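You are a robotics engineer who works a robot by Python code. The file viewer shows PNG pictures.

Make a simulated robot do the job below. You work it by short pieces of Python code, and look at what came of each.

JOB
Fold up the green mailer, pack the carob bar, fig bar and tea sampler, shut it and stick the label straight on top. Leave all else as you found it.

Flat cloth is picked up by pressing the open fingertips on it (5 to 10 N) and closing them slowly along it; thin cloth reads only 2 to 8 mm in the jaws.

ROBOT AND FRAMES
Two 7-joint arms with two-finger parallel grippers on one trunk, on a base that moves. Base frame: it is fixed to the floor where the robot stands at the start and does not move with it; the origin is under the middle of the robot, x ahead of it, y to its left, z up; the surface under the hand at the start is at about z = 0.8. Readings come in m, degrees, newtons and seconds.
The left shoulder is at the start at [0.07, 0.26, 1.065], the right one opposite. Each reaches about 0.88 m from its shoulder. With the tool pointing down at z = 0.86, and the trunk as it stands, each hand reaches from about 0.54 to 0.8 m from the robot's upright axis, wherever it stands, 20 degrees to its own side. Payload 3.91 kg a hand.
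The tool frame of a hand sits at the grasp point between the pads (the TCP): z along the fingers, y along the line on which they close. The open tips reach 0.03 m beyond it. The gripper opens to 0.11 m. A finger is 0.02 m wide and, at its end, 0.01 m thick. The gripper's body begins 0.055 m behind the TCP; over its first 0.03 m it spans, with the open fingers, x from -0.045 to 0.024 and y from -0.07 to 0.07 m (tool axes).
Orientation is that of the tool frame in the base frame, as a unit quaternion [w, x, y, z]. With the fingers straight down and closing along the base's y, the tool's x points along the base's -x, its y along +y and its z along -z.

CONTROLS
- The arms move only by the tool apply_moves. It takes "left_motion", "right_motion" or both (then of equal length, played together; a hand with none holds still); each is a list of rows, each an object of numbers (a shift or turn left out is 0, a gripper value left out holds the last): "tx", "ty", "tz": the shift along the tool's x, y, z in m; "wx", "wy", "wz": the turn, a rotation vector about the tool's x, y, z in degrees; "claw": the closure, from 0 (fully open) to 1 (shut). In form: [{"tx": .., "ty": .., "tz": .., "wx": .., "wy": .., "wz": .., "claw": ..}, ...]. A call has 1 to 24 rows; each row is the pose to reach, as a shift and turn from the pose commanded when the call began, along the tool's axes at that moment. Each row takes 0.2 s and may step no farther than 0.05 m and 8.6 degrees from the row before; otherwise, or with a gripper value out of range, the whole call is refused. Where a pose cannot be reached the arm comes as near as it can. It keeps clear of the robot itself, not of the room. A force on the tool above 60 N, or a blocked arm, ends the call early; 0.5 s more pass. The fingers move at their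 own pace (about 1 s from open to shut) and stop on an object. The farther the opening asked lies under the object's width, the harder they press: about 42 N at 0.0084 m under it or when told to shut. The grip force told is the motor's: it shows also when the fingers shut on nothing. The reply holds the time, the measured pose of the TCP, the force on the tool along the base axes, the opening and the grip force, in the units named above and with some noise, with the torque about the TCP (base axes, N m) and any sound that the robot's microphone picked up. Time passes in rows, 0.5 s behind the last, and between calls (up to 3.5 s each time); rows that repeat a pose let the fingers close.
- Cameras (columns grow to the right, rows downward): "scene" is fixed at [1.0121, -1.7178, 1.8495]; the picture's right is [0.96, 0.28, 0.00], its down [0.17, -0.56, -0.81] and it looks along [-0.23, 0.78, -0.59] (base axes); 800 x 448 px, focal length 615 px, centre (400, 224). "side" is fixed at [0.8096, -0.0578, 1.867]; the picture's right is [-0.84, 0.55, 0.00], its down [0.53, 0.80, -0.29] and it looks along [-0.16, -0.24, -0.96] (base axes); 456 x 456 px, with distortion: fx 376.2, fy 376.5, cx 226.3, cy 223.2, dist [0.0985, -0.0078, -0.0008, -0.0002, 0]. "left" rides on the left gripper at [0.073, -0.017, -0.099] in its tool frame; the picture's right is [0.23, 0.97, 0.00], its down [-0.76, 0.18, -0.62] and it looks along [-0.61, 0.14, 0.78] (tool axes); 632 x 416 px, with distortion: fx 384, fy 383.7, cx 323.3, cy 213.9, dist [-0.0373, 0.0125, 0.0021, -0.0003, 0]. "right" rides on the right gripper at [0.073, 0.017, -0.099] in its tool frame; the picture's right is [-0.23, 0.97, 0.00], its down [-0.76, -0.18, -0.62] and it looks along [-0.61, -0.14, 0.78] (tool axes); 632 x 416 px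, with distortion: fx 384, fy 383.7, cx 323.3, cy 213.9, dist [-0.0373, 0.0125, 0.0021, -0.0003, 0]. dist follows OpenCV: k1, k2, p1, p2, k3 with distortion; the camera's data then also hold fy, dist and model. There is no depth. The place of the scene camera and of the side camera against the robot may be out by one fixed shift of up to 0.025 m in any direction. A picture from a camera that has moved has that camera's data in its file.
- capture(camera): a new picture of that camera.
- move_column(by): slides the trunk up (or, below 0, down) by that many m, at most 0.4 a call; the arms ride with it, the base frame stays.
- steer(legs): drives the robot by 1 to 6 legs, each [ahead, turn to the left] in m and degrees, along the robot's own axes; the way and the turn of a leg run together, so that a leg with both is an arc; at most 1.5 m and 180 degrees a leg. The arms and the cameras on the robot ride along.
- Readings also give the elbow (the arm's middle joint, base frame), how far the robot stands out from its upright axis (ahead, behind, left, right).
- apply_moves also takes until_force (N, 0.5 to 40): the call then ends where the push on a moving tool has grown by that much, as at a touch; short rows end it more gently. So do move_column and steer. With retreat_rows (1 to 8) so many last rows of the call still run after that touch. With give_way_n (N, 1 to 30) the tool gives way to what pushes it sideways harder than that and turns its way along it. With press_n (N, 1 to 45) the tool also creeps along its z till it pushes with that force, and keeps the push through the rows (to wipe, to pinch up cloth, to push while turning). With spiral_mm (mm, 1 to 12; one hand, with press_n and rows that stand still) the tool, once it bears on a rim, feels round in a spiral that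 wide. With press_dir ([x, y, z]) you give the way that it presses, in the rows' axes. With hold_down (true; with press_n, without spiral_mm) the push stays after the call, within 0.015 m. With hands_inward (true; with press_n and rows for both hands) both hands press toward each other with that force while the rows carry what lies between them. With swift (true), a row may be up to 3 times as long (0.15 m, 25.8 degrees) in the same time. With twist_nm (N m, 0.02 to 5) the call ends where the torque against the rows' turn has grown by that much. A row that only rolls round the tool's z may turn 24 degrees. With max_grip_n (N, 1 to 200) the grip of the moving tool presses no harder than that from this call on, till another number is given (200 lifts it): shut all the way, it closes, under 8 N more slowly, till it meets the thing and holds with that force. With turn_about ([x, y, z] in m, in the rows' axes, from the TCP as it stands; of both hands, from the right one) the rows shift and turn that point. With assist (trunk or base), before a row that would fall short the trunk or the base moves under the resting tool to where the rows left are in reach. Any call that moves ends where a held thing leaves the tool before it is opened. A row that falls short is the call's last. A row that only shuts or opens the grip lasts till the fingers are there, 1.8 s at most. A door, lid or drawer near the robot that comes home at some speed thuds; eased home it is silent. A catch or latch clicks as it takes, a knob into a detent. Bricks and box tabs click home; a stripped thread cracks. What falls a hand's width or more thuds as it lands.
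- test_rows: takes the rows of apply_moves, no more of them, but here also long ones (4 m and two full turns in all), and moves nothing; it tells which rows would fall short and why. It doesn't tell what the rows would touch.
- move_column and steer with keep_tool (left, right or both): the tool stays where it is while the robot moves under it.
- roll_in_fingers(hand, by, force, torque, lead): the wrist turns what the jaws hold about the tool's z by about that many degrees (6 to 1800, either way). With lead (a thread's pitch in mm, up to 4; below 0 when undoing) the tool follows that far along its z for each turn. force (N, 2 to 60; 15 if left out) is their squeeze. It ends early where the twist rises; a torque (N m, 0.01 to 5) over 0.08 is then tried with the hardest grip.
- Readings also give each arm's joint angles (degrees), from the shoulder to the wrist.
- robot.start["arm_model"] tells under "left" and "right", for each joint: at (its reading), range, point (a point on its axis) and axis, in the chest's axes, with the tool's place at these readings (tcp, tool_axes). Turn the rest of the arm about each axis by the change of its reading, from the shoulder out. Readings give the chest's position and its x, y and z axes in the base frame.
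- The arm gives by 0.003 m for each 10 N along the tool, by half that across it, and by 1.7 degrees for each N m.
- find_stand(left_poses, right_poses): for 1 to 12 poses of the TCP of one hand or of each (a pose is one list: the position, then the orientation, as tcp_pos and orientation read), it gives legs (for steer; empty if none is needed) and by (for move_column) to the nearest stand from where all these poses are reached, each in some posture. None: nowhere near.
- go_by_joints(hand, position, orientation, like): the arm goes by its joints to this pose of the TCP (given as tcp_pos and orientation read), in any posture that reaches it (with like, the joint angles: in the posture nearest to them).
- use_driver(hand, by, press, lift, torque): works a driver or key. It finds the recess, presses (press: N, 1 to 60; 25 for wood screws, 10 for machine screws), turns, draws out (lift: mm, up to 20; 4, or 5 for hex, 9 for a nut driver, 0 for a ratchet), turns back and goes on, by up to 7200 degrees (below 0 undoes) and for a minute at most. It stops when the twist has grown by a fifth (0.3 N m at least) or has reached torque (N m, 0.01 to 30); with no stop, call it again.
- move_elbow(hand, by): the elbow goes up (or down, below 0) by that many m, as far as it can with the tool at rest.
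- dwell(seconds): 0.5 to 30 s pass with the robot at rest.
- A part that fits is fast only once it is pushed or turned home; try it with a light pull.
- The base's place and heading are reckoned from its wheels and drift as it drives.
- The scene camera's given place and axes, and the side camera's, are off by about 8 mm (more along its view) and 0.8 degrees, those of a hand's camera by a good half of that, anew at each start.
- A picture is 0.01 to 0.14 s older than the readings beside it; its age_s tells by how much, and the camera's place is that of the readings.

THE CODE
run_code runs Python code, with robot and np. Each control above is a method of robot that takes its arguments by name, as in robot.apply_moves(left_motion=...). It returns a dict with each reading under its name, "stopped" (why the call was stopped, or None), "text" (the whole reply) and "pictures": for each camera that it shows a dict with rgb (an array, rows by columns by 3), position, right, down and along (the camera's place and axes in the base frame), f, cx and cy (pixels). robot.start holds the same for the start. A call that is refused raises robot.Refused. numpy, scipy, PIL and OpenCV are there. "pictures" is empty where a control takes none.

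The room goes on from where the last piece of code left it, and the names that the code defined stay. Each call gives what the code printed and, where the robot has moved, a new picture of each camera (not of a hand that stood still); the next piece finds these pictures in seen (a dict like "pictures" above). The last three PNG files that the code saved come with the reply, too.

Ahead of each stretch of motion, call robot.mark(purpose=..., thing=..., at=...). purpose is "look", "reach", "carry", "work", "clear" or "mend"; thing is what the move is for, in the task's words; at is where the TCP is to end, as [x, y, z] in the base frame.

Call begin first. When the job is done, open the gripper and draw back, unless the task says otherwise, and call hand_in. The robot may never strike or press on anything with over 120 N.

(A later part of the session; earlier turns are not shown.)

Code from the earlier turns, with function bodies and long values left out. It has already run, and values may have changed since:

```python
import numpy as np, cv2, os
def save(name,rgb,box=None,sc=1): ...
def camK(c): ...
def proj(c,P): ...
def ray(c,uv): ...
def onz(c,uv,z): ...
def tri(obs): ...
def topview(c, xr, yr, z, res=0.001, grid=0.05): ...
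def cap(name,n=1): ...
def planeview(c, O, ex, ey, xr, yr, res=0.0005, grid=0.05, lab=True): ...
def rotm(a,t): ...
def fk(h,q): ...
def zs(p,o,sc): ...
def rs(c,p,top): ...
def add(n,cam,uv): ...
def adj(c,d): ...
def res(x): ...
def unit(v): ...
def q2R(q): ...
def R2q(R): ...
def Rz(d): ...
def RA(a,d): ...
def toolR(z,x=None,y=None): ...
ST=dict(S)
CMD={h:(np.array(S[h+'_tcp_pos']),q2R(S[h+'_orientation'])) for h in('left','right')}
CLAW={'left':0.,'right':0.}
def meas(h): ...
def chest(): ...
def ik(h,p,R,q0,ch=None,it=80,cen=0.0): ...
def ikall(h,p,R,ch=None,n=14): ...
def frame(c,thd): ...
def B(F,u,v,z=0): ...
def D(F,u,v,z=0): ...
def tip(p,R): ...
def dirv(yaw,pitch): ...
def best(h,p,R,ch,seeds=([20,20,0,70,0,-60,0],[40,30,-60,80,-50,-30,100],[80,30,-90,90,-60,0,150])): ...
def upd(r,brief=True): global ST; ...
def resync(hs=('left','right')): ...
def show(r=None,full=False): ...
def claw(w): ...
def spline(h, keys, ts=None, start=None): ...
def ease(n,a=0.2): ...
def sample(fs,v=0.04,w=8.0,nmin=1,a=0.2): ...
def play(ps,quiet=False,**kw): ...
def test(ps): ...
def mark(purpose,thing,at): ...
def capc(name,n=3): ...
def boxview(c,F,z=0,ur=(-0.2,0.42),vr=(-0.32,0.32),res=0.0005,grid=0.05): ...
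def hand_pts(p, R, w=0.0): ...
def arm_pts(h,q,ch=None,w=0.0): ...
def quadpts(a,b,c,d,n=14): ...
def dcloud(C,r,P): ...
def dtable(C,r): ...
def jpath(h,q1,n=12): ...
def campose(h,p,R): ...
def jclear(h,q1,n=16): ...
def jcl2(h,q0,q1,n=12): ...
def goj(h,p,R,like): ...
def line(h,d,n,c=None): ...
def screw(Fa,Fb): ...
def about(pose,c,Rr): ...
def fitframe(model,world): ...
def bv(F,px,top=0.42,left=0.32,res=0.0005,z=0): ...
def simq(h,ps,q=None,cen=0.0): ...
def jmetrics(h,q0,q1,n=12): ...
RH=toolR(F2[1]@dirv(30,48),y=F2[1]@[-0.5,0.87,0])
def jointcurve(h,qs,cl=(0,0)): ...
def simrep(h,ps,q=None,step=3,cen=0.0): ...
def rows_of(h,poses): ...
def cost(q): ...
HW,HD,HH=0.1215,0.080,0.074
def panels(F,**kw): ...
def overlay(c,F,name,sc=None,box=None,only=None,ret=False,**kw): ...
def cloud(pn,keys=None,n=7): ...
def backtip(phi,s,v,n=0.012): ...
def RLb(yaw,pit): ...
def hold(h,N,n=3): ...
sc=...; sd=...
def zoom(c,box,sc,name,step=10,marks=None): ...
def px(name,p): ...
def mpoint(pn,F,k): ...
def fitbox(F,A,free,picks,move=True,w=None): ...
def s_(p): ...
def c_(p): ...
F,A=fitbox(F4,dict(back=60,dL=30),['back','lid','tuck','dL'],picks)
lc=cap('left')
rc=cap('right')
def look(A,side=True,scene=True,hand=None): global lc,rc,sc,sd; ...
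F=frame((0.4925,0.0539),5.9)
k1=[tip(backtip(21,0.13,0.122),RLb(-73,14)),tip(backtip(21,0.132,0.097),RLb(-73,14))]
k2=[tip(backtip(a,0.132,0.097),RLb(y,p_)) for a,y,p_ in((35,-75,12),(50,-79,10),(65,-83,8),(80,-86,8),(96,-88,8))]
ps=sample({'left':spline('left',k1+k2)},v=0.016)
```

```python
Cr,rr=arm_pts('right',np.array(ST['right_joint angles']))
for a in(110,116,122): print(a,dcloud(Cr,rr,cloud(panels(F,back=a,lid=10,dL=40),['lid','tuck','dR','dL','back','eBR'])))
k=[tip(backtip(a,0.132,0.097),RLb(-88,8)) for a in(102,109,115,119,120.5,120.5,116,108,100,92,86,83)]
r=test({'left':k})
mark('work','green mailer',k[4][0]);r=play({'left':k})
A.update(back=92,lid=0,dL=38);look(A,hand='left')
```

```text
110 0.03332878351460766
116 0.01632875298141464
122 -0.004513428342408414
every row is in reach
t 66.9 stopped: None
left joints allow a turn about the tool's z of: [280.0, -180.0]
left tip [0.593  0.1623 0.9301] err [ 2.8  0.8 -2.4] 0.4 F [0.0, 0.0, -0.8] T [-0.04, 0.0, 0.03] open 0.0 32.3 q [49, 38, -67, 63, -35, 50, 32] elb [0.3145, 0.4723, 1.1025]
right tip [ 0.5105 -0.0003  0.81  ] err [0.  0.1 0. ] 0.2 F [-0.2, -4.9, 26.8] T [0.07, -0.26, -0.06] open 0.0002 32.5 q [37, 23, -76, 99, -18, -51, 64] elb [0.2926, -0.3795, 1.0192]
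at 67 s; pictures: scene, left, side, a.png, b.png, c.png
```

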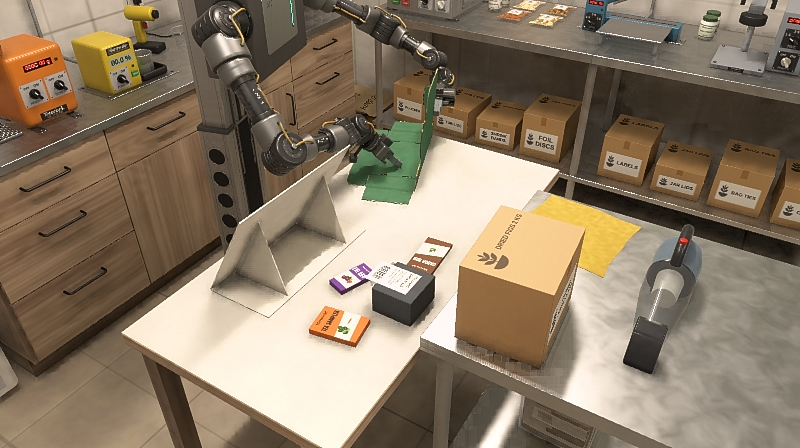

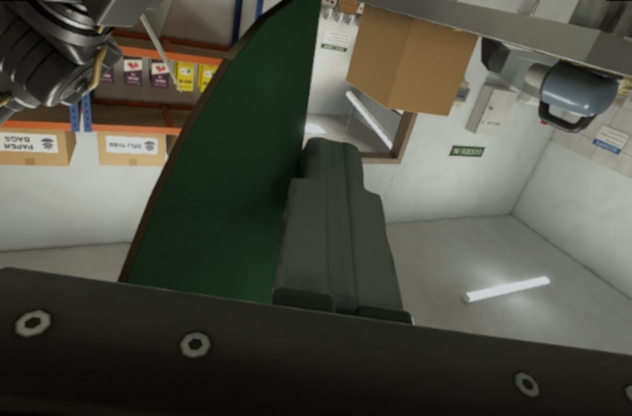

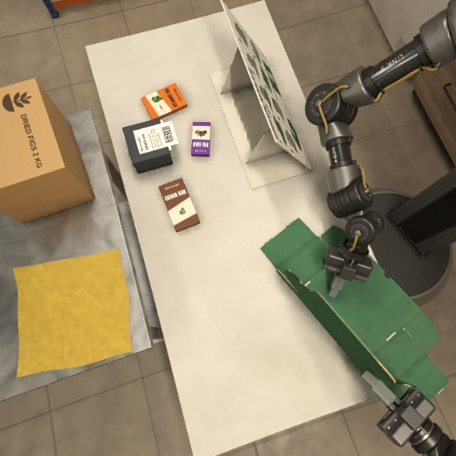

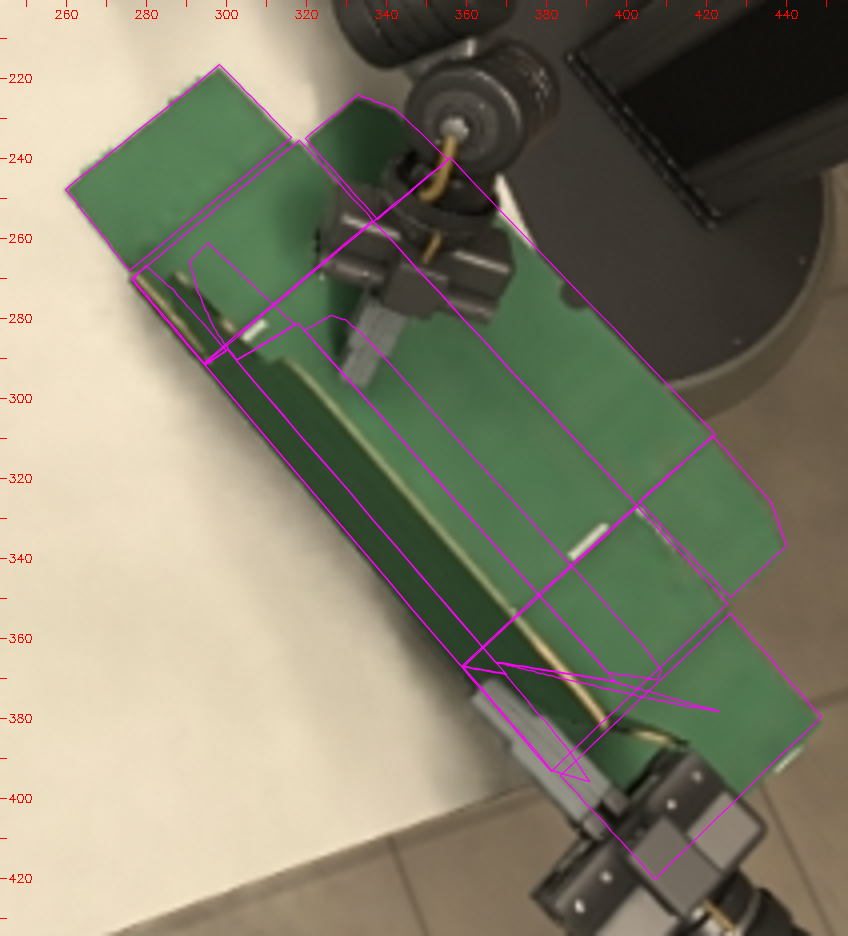

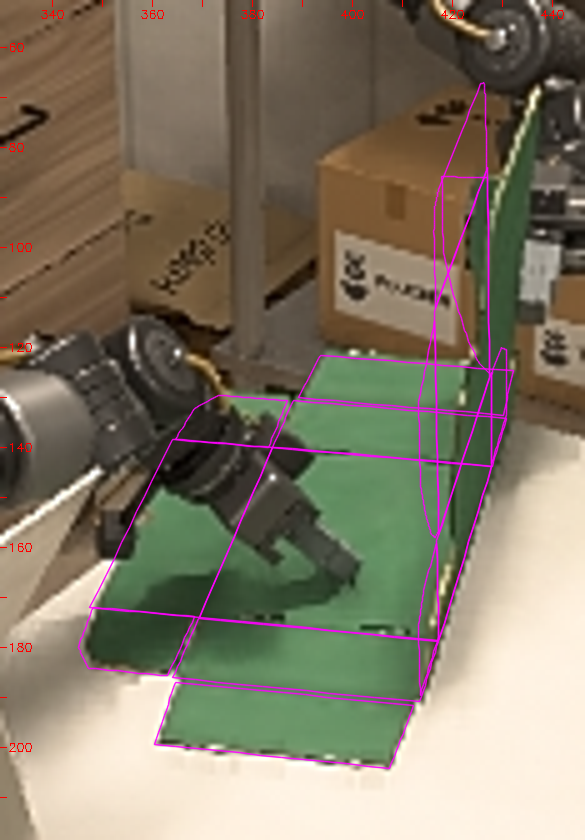

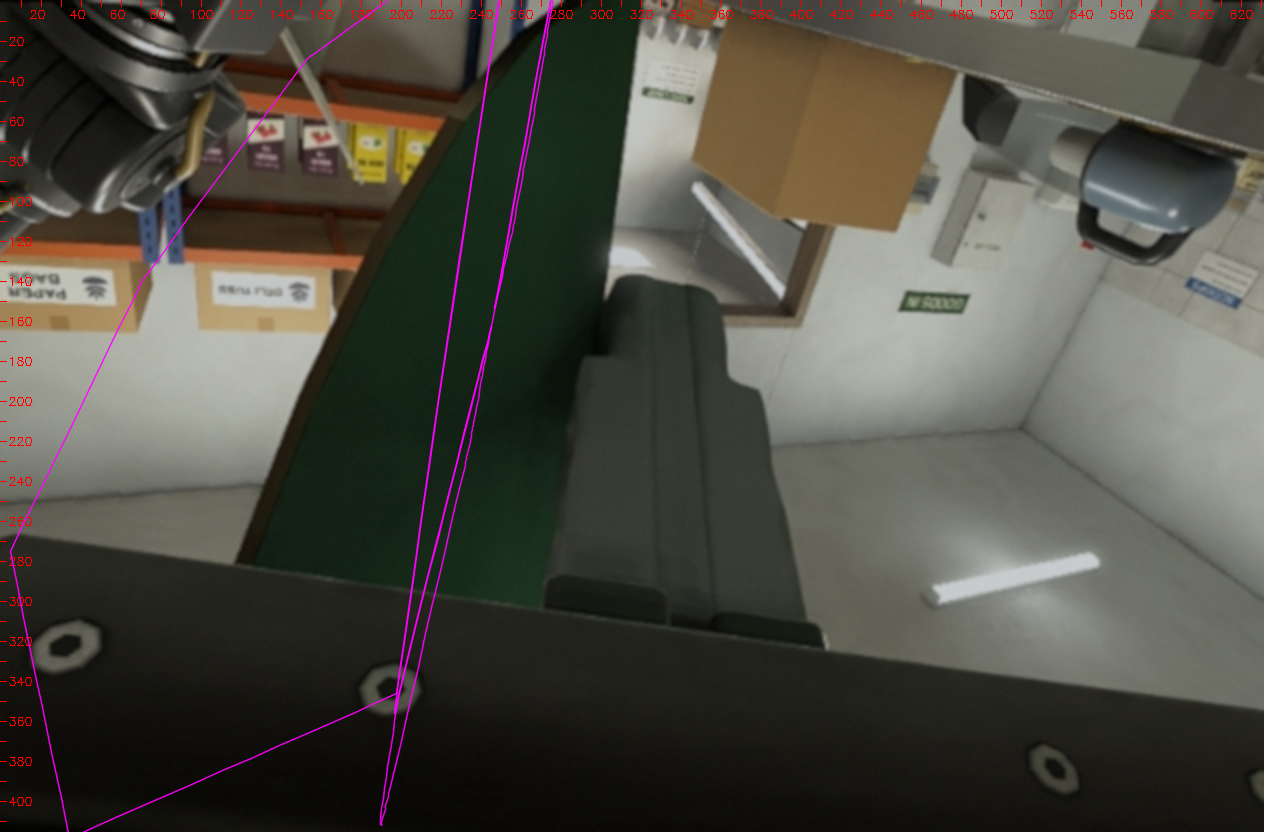

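```python
picks=[(('edge','tuck',3,4),px('a.png',(330,400))),(('edge','tuck',3,4),px('a.png',(580,690))),(('eBR',2),px('a.png',(138,277))),(('tuck',4),px('b.png',(537,88))),(('edge','back',1,2),px('b.png',(453,530)))]
_,A1=fitbox(F,dict(back=83,lid=0,dL=38),['back','lid'],picks[:4],move=False)
k=[tip(backtip(a,0.132,v),RLb(-86,8)) for a,v in((79,0.097),(73,0.098),(68,0.10),(66,0.102))]
r=test({'left':k})
mark('clear','green mailer',k[-1][0]);r=play({'left':k})
A.update(back=78,lid=0,dL=38);look(A,hand='left')
```

```text
C [0.4925 0.0539 0.803 ] th 5.9 {'back': 83.2, 'lid': 2.7} res [-0.5  0.2 -0.7 -1.  -0.4 -0. ]
every row is in reach
t 68.1 stopped: None
left joints allow a turn about the tool's z of: [290.0, -180.0]
left tip [0.6277 0.1704 0.9167] err [ 1.6  0.1 -2.1] 0.3 F [1.1, 0.4, 0.6] T [0.0, 0.0, 0.01] open 0.0 32.9 q [53, 32, -72, 48, -34, 58, 30] elb [0.3416, 0.4416, 1.1063]
right tip [ 0.5105 -0.0002  0.81  ] err [0.  0.2 0. ] 0.2 F [0.8, -5.6, 26.3] T [0.08, -0.28, -0.08] open 0.0002 32.8 q [37, 23, -76, 99, -18, -51, 64] elb [0.2926, -0.3795, 1.0192]
at 68 s; pictures: scene, left, side, a.png, b.png, c.png
```

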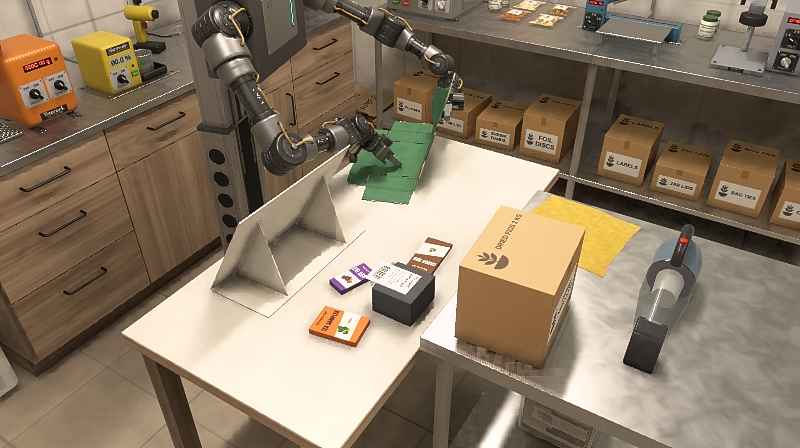

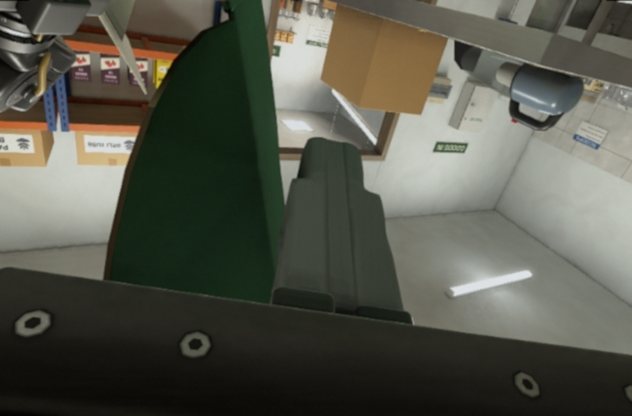

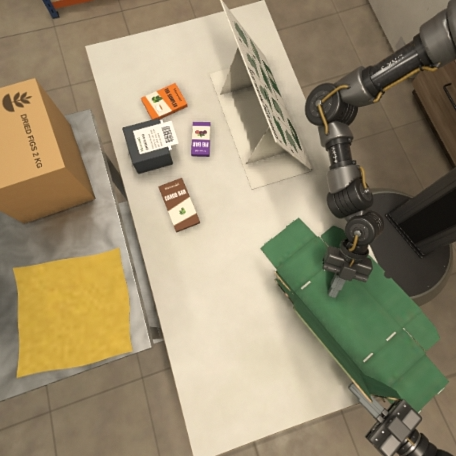

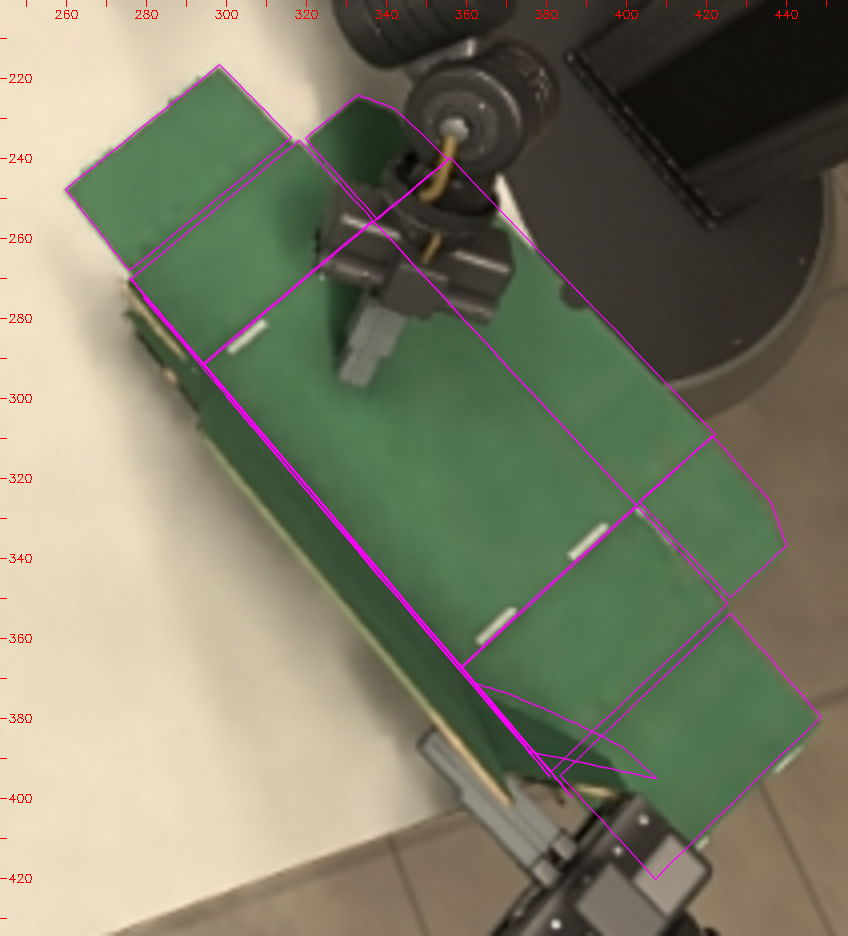

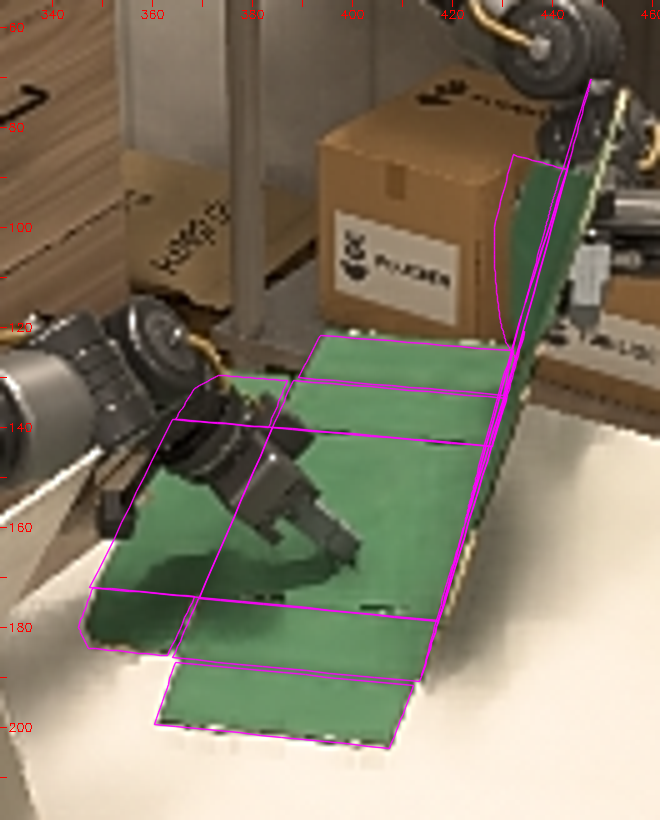

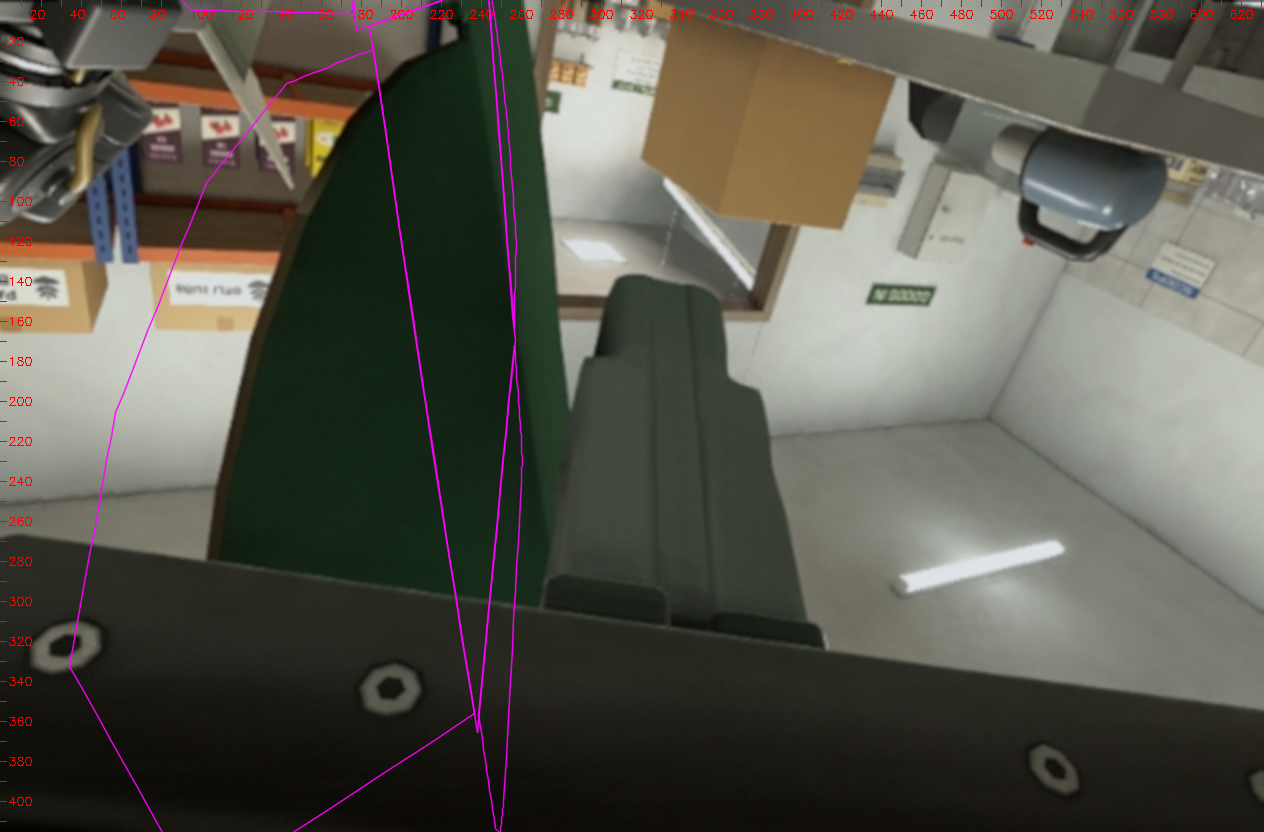

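```python
keys=[tip(backtip(a,s,0.097),RLb(y,p_)) for a,s,y,p_ in((69,0.105,-87,9),(78,0.092,-88,11),(95,0.09,-89,14),(115,0.09,-90,19),(133.5,0.09,-90,22))]
p1=sample({'left':spline('left',keys)},v=0.016)['left']
p2=[tip(backtip(a,0.09,0.097),RLb(-90,p_)) for a,p_ in((133.5,22),(129,22),(119,20),(108,18),(97,16),(87,15),(81,14),(79,14))]
print(len(p1));r=test({'left':p1+p2})
for k,a in zip(keys,(74,78,95,115,134)):
    pn=panels(F,back=a,lid=min(2,126-a),dL=40);print(a,[round(dcloud(*hand_pts(*k),cloud(pn,[n_])),3) for n_ in('eBL','dL','lid','iL','sL')],'holder',[round(dcloud(Cr,rr,cloud(pn,[n_])),3) for n_ in('back','lid','tuck','eBR','dR')])
```

```text
10
every row is in reach
74 [0.025, 0.009, 0.009, 0.029, 0.043] holder [0.062, 0.099, 0.183, 0.083, 0.098]
78 [0.014, 0.002, 0.003, 0.019, 0.039] holder [0.062, 0.094, 0.173, 0.083, 0.093]
95 [0.016, 0.003, 0.003, 0.026, 0.046] holder [0.059, 0.071, 0.119, 0.07, 0.068]
115 [0.021, 0.005, 0.005, 0.035, 0.055] holder [0.048, 0.03, 0.042, 0.048, 0.031]
134 [0.022, 0.004, 0.004, 0.03, 0.053] holder [0.028, -0.004, -0.002, 0.034, -0.001]
at 68 s; pictures: scene, side
```

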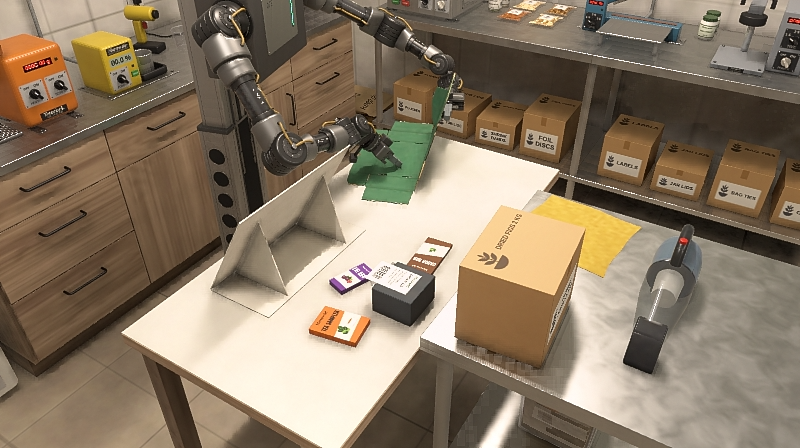

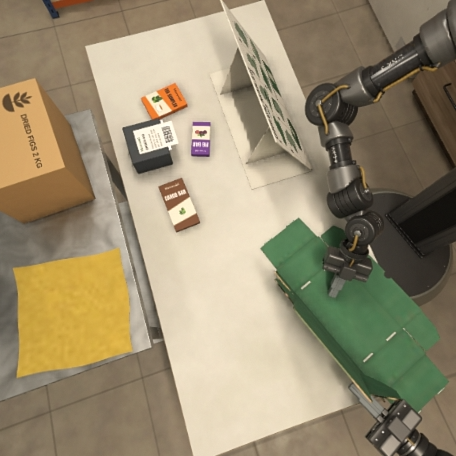

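```python
mark('work','green mailer',p1[-1][0]);r=play({'left':p1+p2})
A.update(back=90,lid=0,dL=39);look(A,hand='left')
```

```text
t 72.1 stopped: None
left joints allow a turn about the tool's z of: [300.0, -190.0]
left tip [0.5932 0.1594 0.8857] err [ 2.3 -2.2 -3.3] 0.1 F [-0.2, 0.6, -0.8] T [-0.01, 0.0, 0.0] open 0.0 32.4 q [52, 34, -74, 54, -38, 52, 26] elb [0.3346, 0.4457, 1.1049]
right tip [ 0.5077 -0.0004  0.8097] err [-2.7  0.  -0.3] 0.1 F [-0.9, -5.0, 26.5] T [0.07, -0.26, -0.05] open 0.0002 32.6 q [37, 23, -76, 100, -18, -50, 64] elb [0.2926, -0.3795, 1.0192]
at 72 s; pictures: scene, left, side, a.png, b.png, c.png
```

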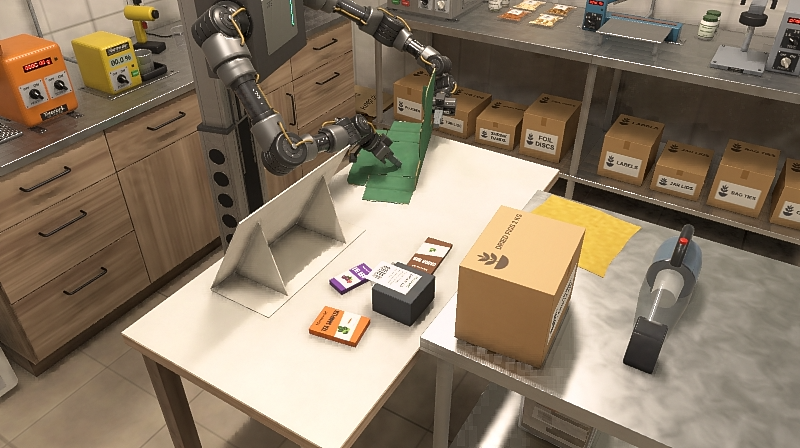

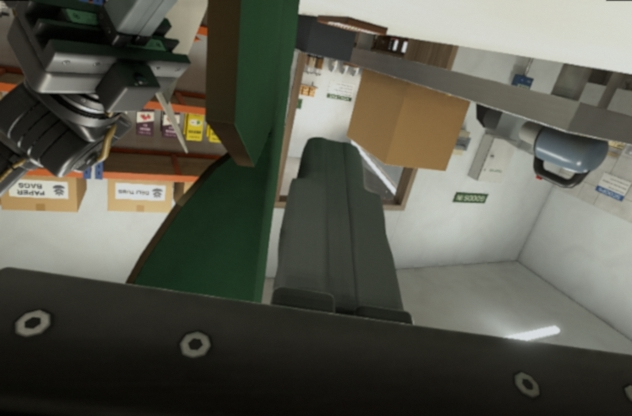

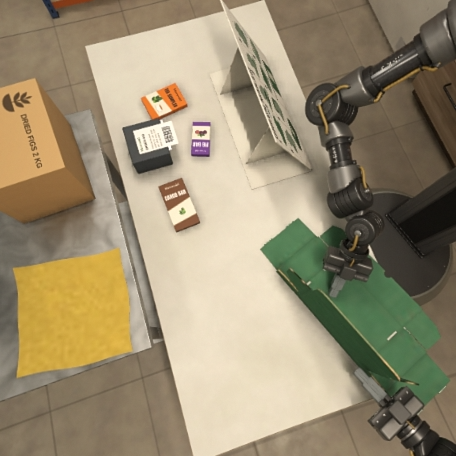

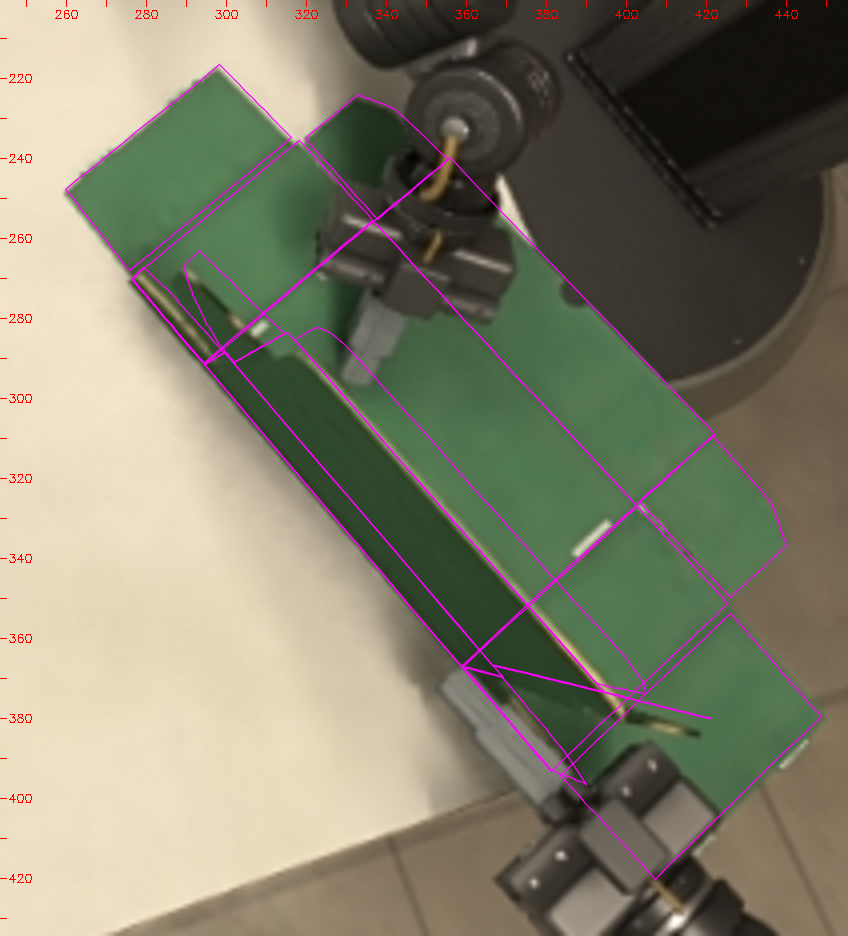

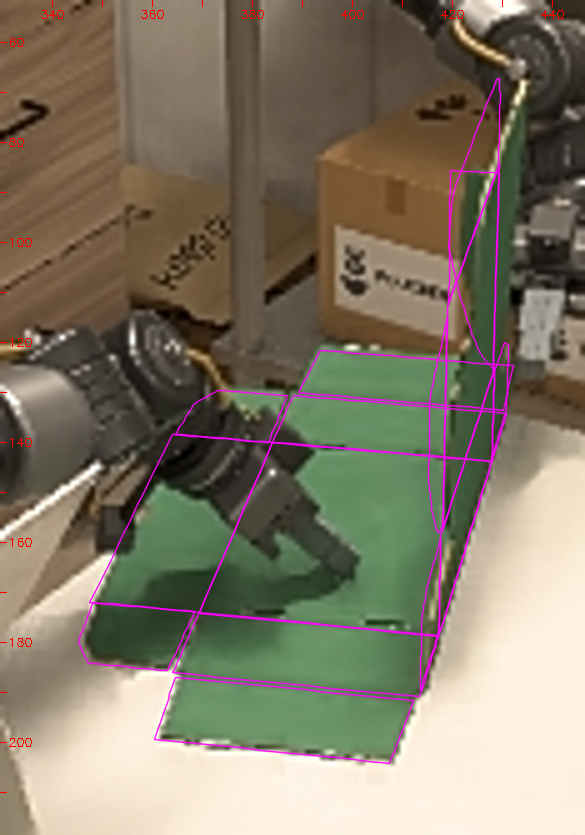

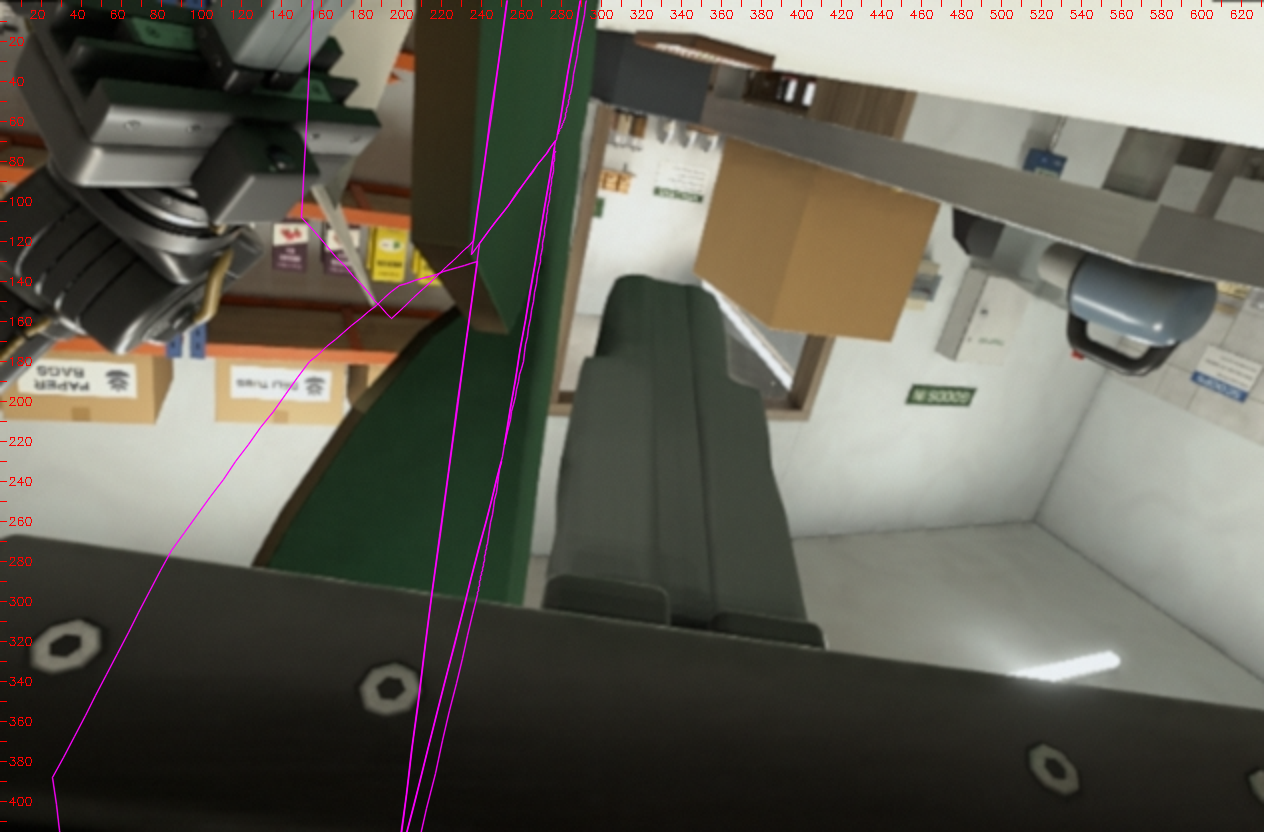

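```python
A.update(back=87,lid=0,dL=39)
def eartip(fb,s,eps,r=0.052,z=0.036,n=0.012):
    # fb=+1 back, -1 front ; s=+1 left, -1 right
    e=np.radians(eps);u0=fb*(HD+0.002)
    return B(F,u0-fb*r*np.sin(e)+fb*n*np.cos(e),s*(0.121+r*np.cos(e)+n*np.sin(e)),z)
def chk(h,poses,angs,names,other=None):
    for k,a in zip(poses,angs):
        A2=dict(A);A2.update(a);pn=panels(F,**A2);w=0.11*(1-k[2]) if len(k)>2 and k[2] is not None else 0.11*(1-CLAW[h])
        C,r_=hand_pts(k[0],k[1],w)
        s='' if other is None else ' other %.3f'%np.min(np.linalg.norm(C[:,None]-other[0][None],axis=2)-r_[:,None]-other[1][None])
        print(a,{n_:round(dcloud(C,r_,cloud(pn,[n_])),3) for n_ in names},'table %.3f'%dtable(C,r_)+s)
k0=[tip(B(F,0.107,0.15,0.062),RLb(-86,25)),tip(B(F,0.101,0.172,0.04),RLb(-86,31))]
es=(10,35,60,85,110,128,141)
k1=[tip(eartip(1,1,e),RLb(y,32)) for e,y in zip(es,(-86,-83,-78,-72,-66,-61,-58))]
k2=[tip(eartip(1,1,e),RLb(y,32)) for e,y in((141,-58),(128,-58),(108,-58),(88,-57),(72,-56))]
chk('left',k0+k1,[dict(eBL=e) for e in(0,0)+es],('eBL','dL','lid','back','iL','sL'),(Cr,rr))
p1=sample({'left':spline('left',k0+k1)},v=0.018)['left'];print(len(p1));r=test({'left':p1+k2})
```

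```text
{'eBL': 0} {'eBL': 0.007, 'dL': 0.036, 'lid': 0.04, 'back': 0.032, 'iL': 0.035, 'sL': 0.061} table 0.059 other 0.223
{'eBL': 0} {'eBL': 0.0, 'dL': 0.06, 'lid': 0.065, 'back': 0.051, 'iL': 0.045, 'sL': 0.039} table 0.038 other 0.236
{'eBL': 10} {'eBL': -0.001, 'dL': 0.061, 'lid': 0.068, 'back': 0.051, 'iL': 0.038, 'sL': 0.032} table 0.034 other 0.233
{'eBL': 35} {'eBL': 0.003, 'dL': 0.058, 'lid': 0.067, 'back': 0.051, 'iL': 0.039, 'sL': 0.032} table 0.034 other 0.223
{'eBL': 60} {'eBL': 0.006, 'dL': 0.054, 'lid': 0.064, 'back': 0.048, 'iL': 0.03, 'sL': 0.032} table 0.034 other 0.206
{'eBL': 85} {'eBL': 0.008, 'dL': 0.044, 'lid': 0.06, 'back': 0.046, 'iL': 0.02, 'sL': 0.032} table 0.034 other 0.184
{'eBL': 110} {'eBL': 0.011, 'dL': 0.034, 'lid': 0.056, 'back': 0.043, 'iL': 0.019, 'sL': 0.032} table 0.022 other 0.161
{'eBL': 128} {'eBL': 0.01, 'dL': 0.029, 'lid': 0.052, 'back': 0.04, 'iL': 0.019, 'sL': 0.03} table 0.021 other 0.145
{'eBL': 141} {'eBL': 0.009, 'dL': 0.025, 'lid': 0.047, 'back': 0.034, 'iL': 0.019, 'sL': 0.023} table 0.021 other 0.135
19
every row is in reach
at 72 s; pictures: scene, side
```

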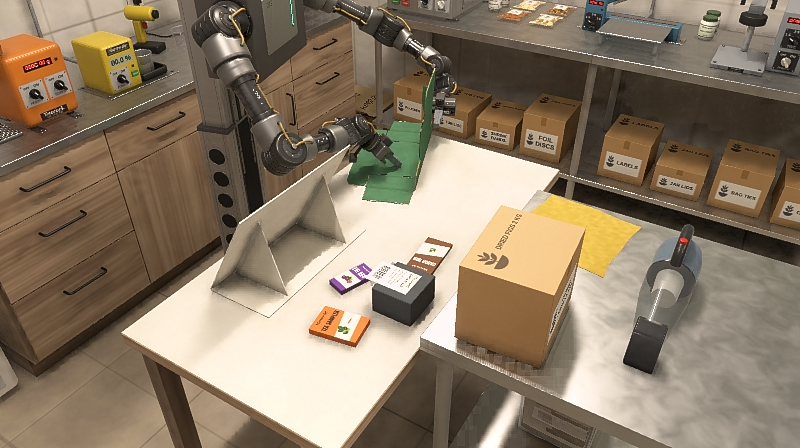

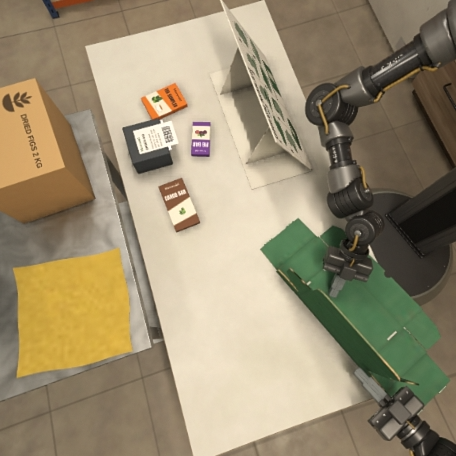

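```python
resync(['left'])
def touch(P_,N,R,w=0.0,gap=0.0):
    # tool pose whose fingertip block touches the outer face (normal N) at P_ (a point of the inner face)
    n=0.009*abs(R[:,0]@N)+(w/2+0.0085)*abs(R[:,1]@N)+0.002+gap
    return tip(P_+n*N,R)
def earpose(fb,s,eps,R,r=0.052,z=0.036,gap=0.0,du=0.0):
    e=np.radians(eps);u0=fb*HD+du
    return touch(B(F,u0-fb*r*np.sin(e),s*(0.120+r*np.cos(e)),z),D(F,fb*np.cos(e),s*np.sin(e)),R,gap=gap)
k1=[earpose(1,1,e,RLb(y,32),du=0.002) for e,y in zip(es,(-86,-83,-78,-72,-66,-61,-58))]
k2=[earpose(1,1,e,RLb(y,32),du=0.002) for e,y in((141,-58),(128,-58),(108,-58),(88,-57),(72,-56))]
p1=sample({'left':spline('left',k0+k1)},v=0.018)['left'][:19]
mark('work','green mailer',p1[-1][0]);r=play({'left':p1+k2})
A.update(eBL=92);look(A,hand='left')
```

```text
t 77.4 stopped: None
left joints allow a turn about the tool's z of: [230.0, -130.0]
left tip [0.513  0.2036 0.8391] err [-0.5 -0.4  0. ] 0.4 F [-0.4, 0.3, -0.6] T [-0.01, -0.01, 0.02] open 0.0 32.7 q [26, 53, -63, 102, -12, -7, 48] elb [0.1905, 0.5457, 1.0807]
right tip [ 0.5078 -0.0004  0.8097] err [-2.6  0.  -0.3] 0.1 F [-1.2, -4.7, 25.7] T [0.09, -0.25, -0.03] open 0.0002 32.2 q [37, 23, -76, 99, -18, -50, 64] elb [0.2926, -0.3795, 1.0192]
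at 77 s; pictures: scene, left, side, a.png, b.png, c.png
```

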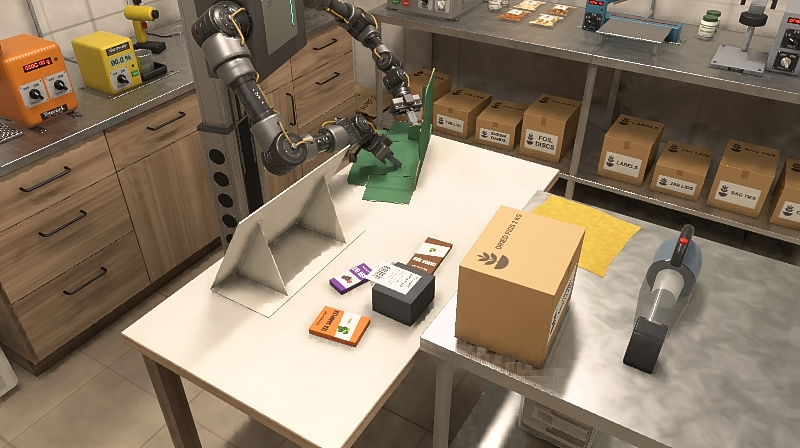

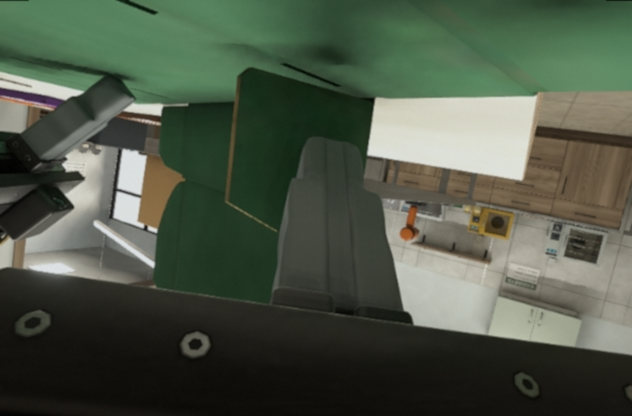

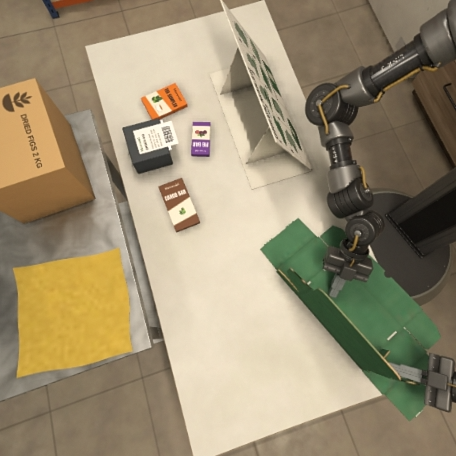

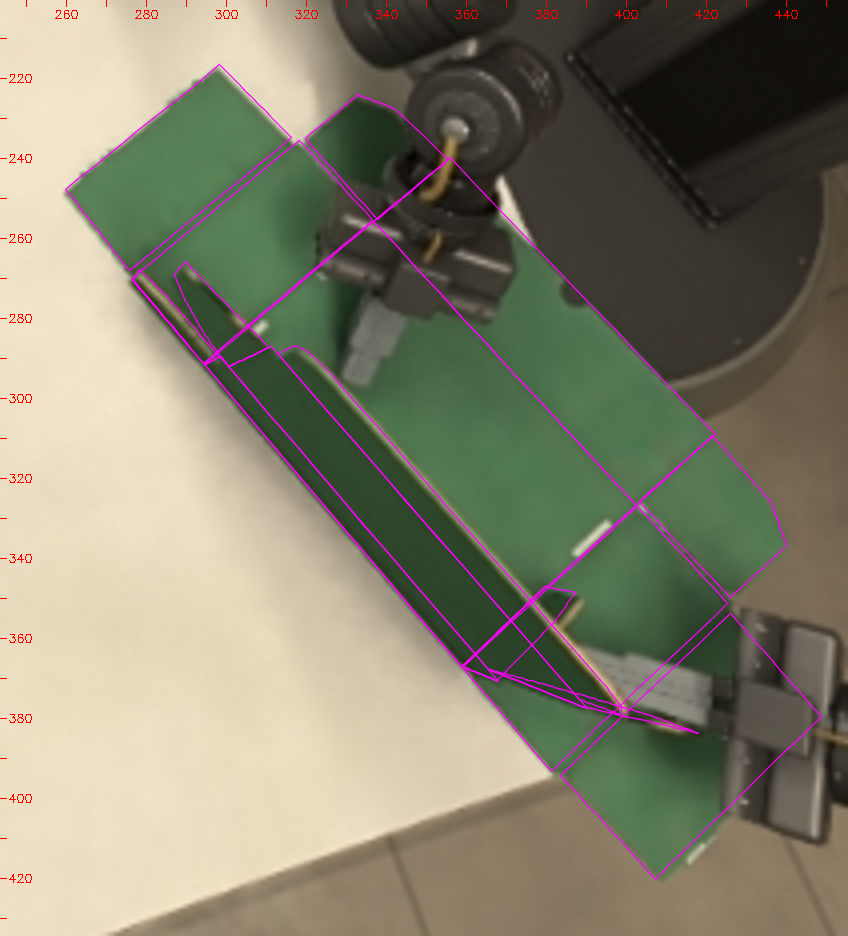

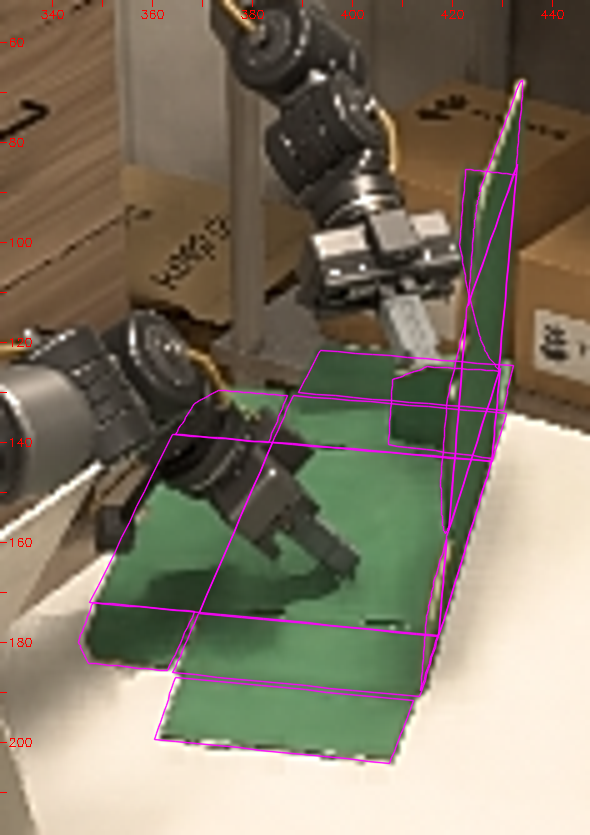

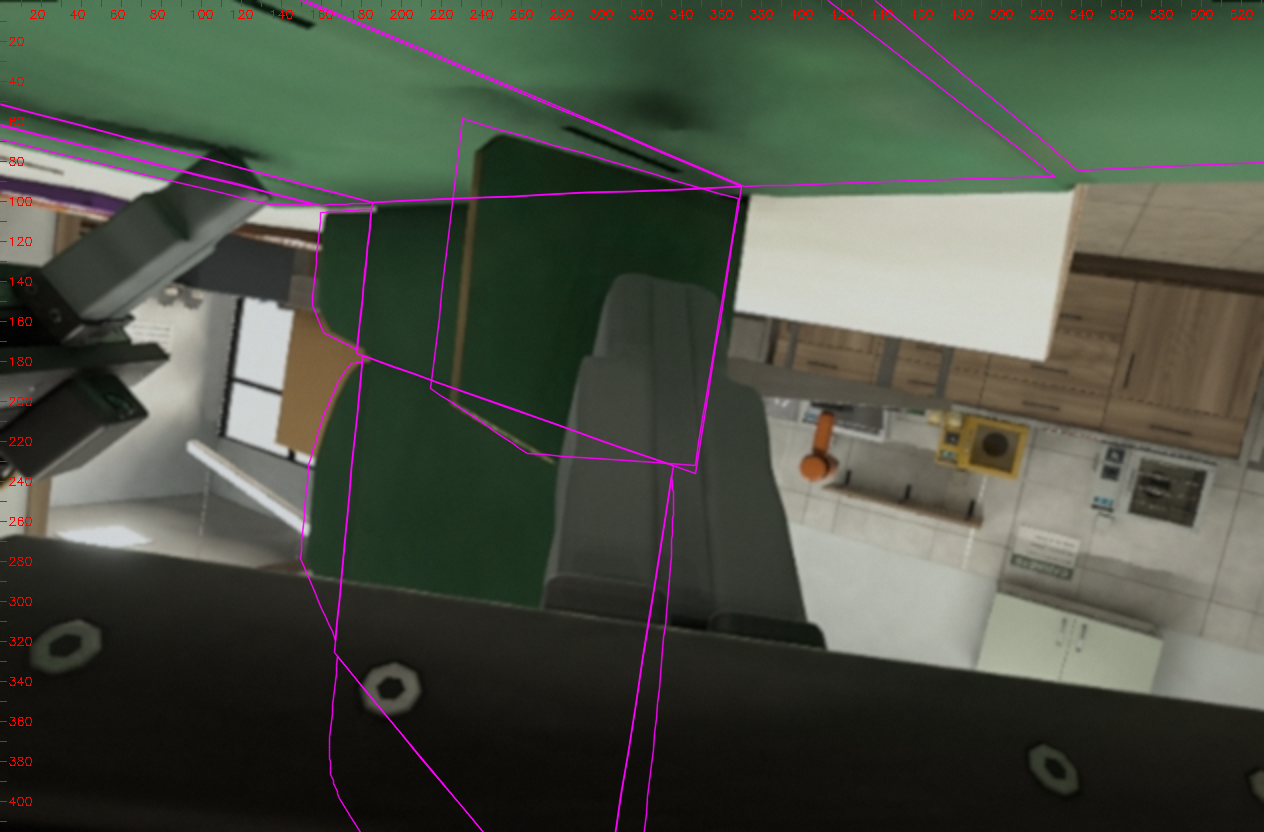

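```python
A.update(eBL=90)
RH2=toolR(F[1]@dirv(35,68),y=D(F,0,1));pH2=tip(B(F,0.022,-0.055,0.007),RH2)
psr=sample({'right':spline('right',[(CMD['right'][0]+[0.004,0,0.008],RA(np.cross(RH[:,2],[0,0,-1]),6)@CMD['right'][1]),pH2])},nmin=8)
test(psr);dm,em,out=simrep('right',psr['right'],step=4,cen=0.1)
C2,r2=arm_pts('right',out[-1][0])
for a in(60,90,110,125,138): 
    A2=dict(A,front=a);pn=panels(F,**A2);print(a,[round(dcloud(C2,r2,cloud(pn,[n_])),3) for n_ in('front','eFR','lid','back')])
def frontpose(phi,R,s=0.058,v=0.085,gap=0.0):
    a=np.radians(phi);return touch(B(F,-HD-s*np.cos(a),v,s*np.sin(a)),D(F,-np.sin(a),0,-np.cos(a)),R,gap=gap)
kf0=[tip(B(F,0.0,0.175,0.05),RLb(-54,33)),tip(B(F,-0.09,0.16,0.055),RLb(-42,33)),tip(B(F,-0.168,0.115,0.025),RLb(-33,28)),tip(B(F,-0.175,0.105,-0.012),RLb(-30,24)),tip(B(F,-0.145,0.088,-0.024),RLb(-30,22))]
fs=(0,25,50,80,110,130,139)
kf1=[frontpose(a,RLb(-30,p_)) for a,p_ in zip(fs,(22,22,25,30,36,40,41))]
chk('left',kf0+kf1,[dict(front=a) for a in(0,)*5+fs],('front','eFL','eBL','iL','sL'),(C2,r2))
pl=sample({'left':spline('left',kf0)},v=0.03)['left'];print(len(pl));test({'left':pl+kf1});dm,em,out=simrep('left',pl+kf1,step=4,cen=0.1)
```

```text
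every row is in reach
   0 [ 37.  22. -71.  99. -28. -52.  69.] 0.0000 [ 0.29 -0.37  1.02] card 0.058 table 0.011
   4 [ 42.  14. -62.  89. -62. -49. 102.] 0.0000 [ 0.33 -0.32  1.04] card 0.047 table 0.006
   7 [ 46.  10. -63.  84. -70. -51. 126.] 0.0000 [ 0.35 -0.3   1.05] card 0.048 table 0.002
60 [0.026, 0.033, 0.049, 0.053]
90 [0.012, 0.022, 0.049, 0.053]
110 [0.028, 0.029, 0.049, 0.053]
125 [0.019, 0.021, 0.049, 0.053]
138 [0.018, 0.023, 0.049, 0.053]
{'front': 0} {'front': 0.098, 'eFL': 0.082, 'eBL': 0.051, 'iL': 0.045, 'sL': 0.046} table 0.048 other 0.182
{'front': 0} {'front': 0.063, 'eFL': 0.051, 'eBL': 0.102, 'iL': 0.062, 'sL': 0.053} table 0.056 other 0.181
{'front': 0} {'front': 0.026, 'eFL': 0.027, 'eBL': 0.169, 'iL': 0.119, 'sL': 0.088} table 0.073 other 0.190
{'front': 0} {'front': 0.018, 'eFL': 0.021, 'eBL': 0.177, 'iL': 0.128, 'sL': 0.092} table 0.071 other 0.201
{'front': 0} {'front': 0.007, 'eFL': 0.013, 'eBL': 0.151, 'iL': 0.105, 'sL': 0.069} table 0.037 other 0.185
{'front': 0} {'front': -0.005, 'eFL': 0.008, 'eBL': 0.143, 'iL': 0.101, 'sL': 0.061} table 0.029 other 0.173
{'front': 25} {'front': 0.003, 'eFL': 0.013, 'eBL': 0.142, 'iL': 0.108, 'sL': 0.062} table 0.033 other 0.160
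{'front': 50} {'front': 0.007, 'eFL': 0.018, 'eBL': 0.133, 'iL': 0.111, 'sL': 0.063} table 0.041 other 0.147
{'front': 80} {'front': 0.008, 'eFL': 0.023, 'eBL': 0.108, 'iL': 0.11, 'sL': 0.063} table 0.053 other 0.124
{'front': 110} {'front': 0.007, 'eFL': 0.023, 'eBL': 0.076, 'iL': 0.102, 'sL': 0.061} table 0.056 other 0.105
{'front': 130} {'front': 0.006, 'eFL': 0.023, 'eBL': 0.056, 'iL': 0.095, 'sL': 0.053} table 0.047 other 0.101
{'front': 139} {'front': 0.006, 'eFL': 0.023, 'eBL': 0.05, 'iL': 0.091, 'sL': 0.049} table 0.042 other 0.101
15
every row is in reach
   0 [ 25.  54. -62. 103. -13.  -7.  48.] 0.0000 [0.19 0.55 1.08] card 0.535 table 0.036
   4 [ 11.  60. -59. 119.  -0. -20.  45.] 0.0000 [0.12 0.57 1.1 ] card 0.529 table 0.052
   8 [-11.  49. -62. 129.  31. -29.  17.] 0.0000 [0.03 0.53 1.03] card 0.472 table 0.063
   12 [-17.  35. -65. 111.  42. -10.  11.] 0.0000 [-0.01  0.45  0.98] card 0.430 table 0.058
   16 [-14.  34. -63. 116.  41. -16.   9.] 0.0000 [0.01 0.45 0.98] card 0.418 table 0.030
   20 [  7.  37. -60. 124.  19. -56.  28.] 0.0000 [0.12 0.47 0.99] card 0.434 table 0.047
   21 [  9.  37. -60. 123.  15. -57.  33.] 0.0000 [0.13 0.47 0.99] card 0.434 table 0.042
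at 77 s; pictures: scene, side
```

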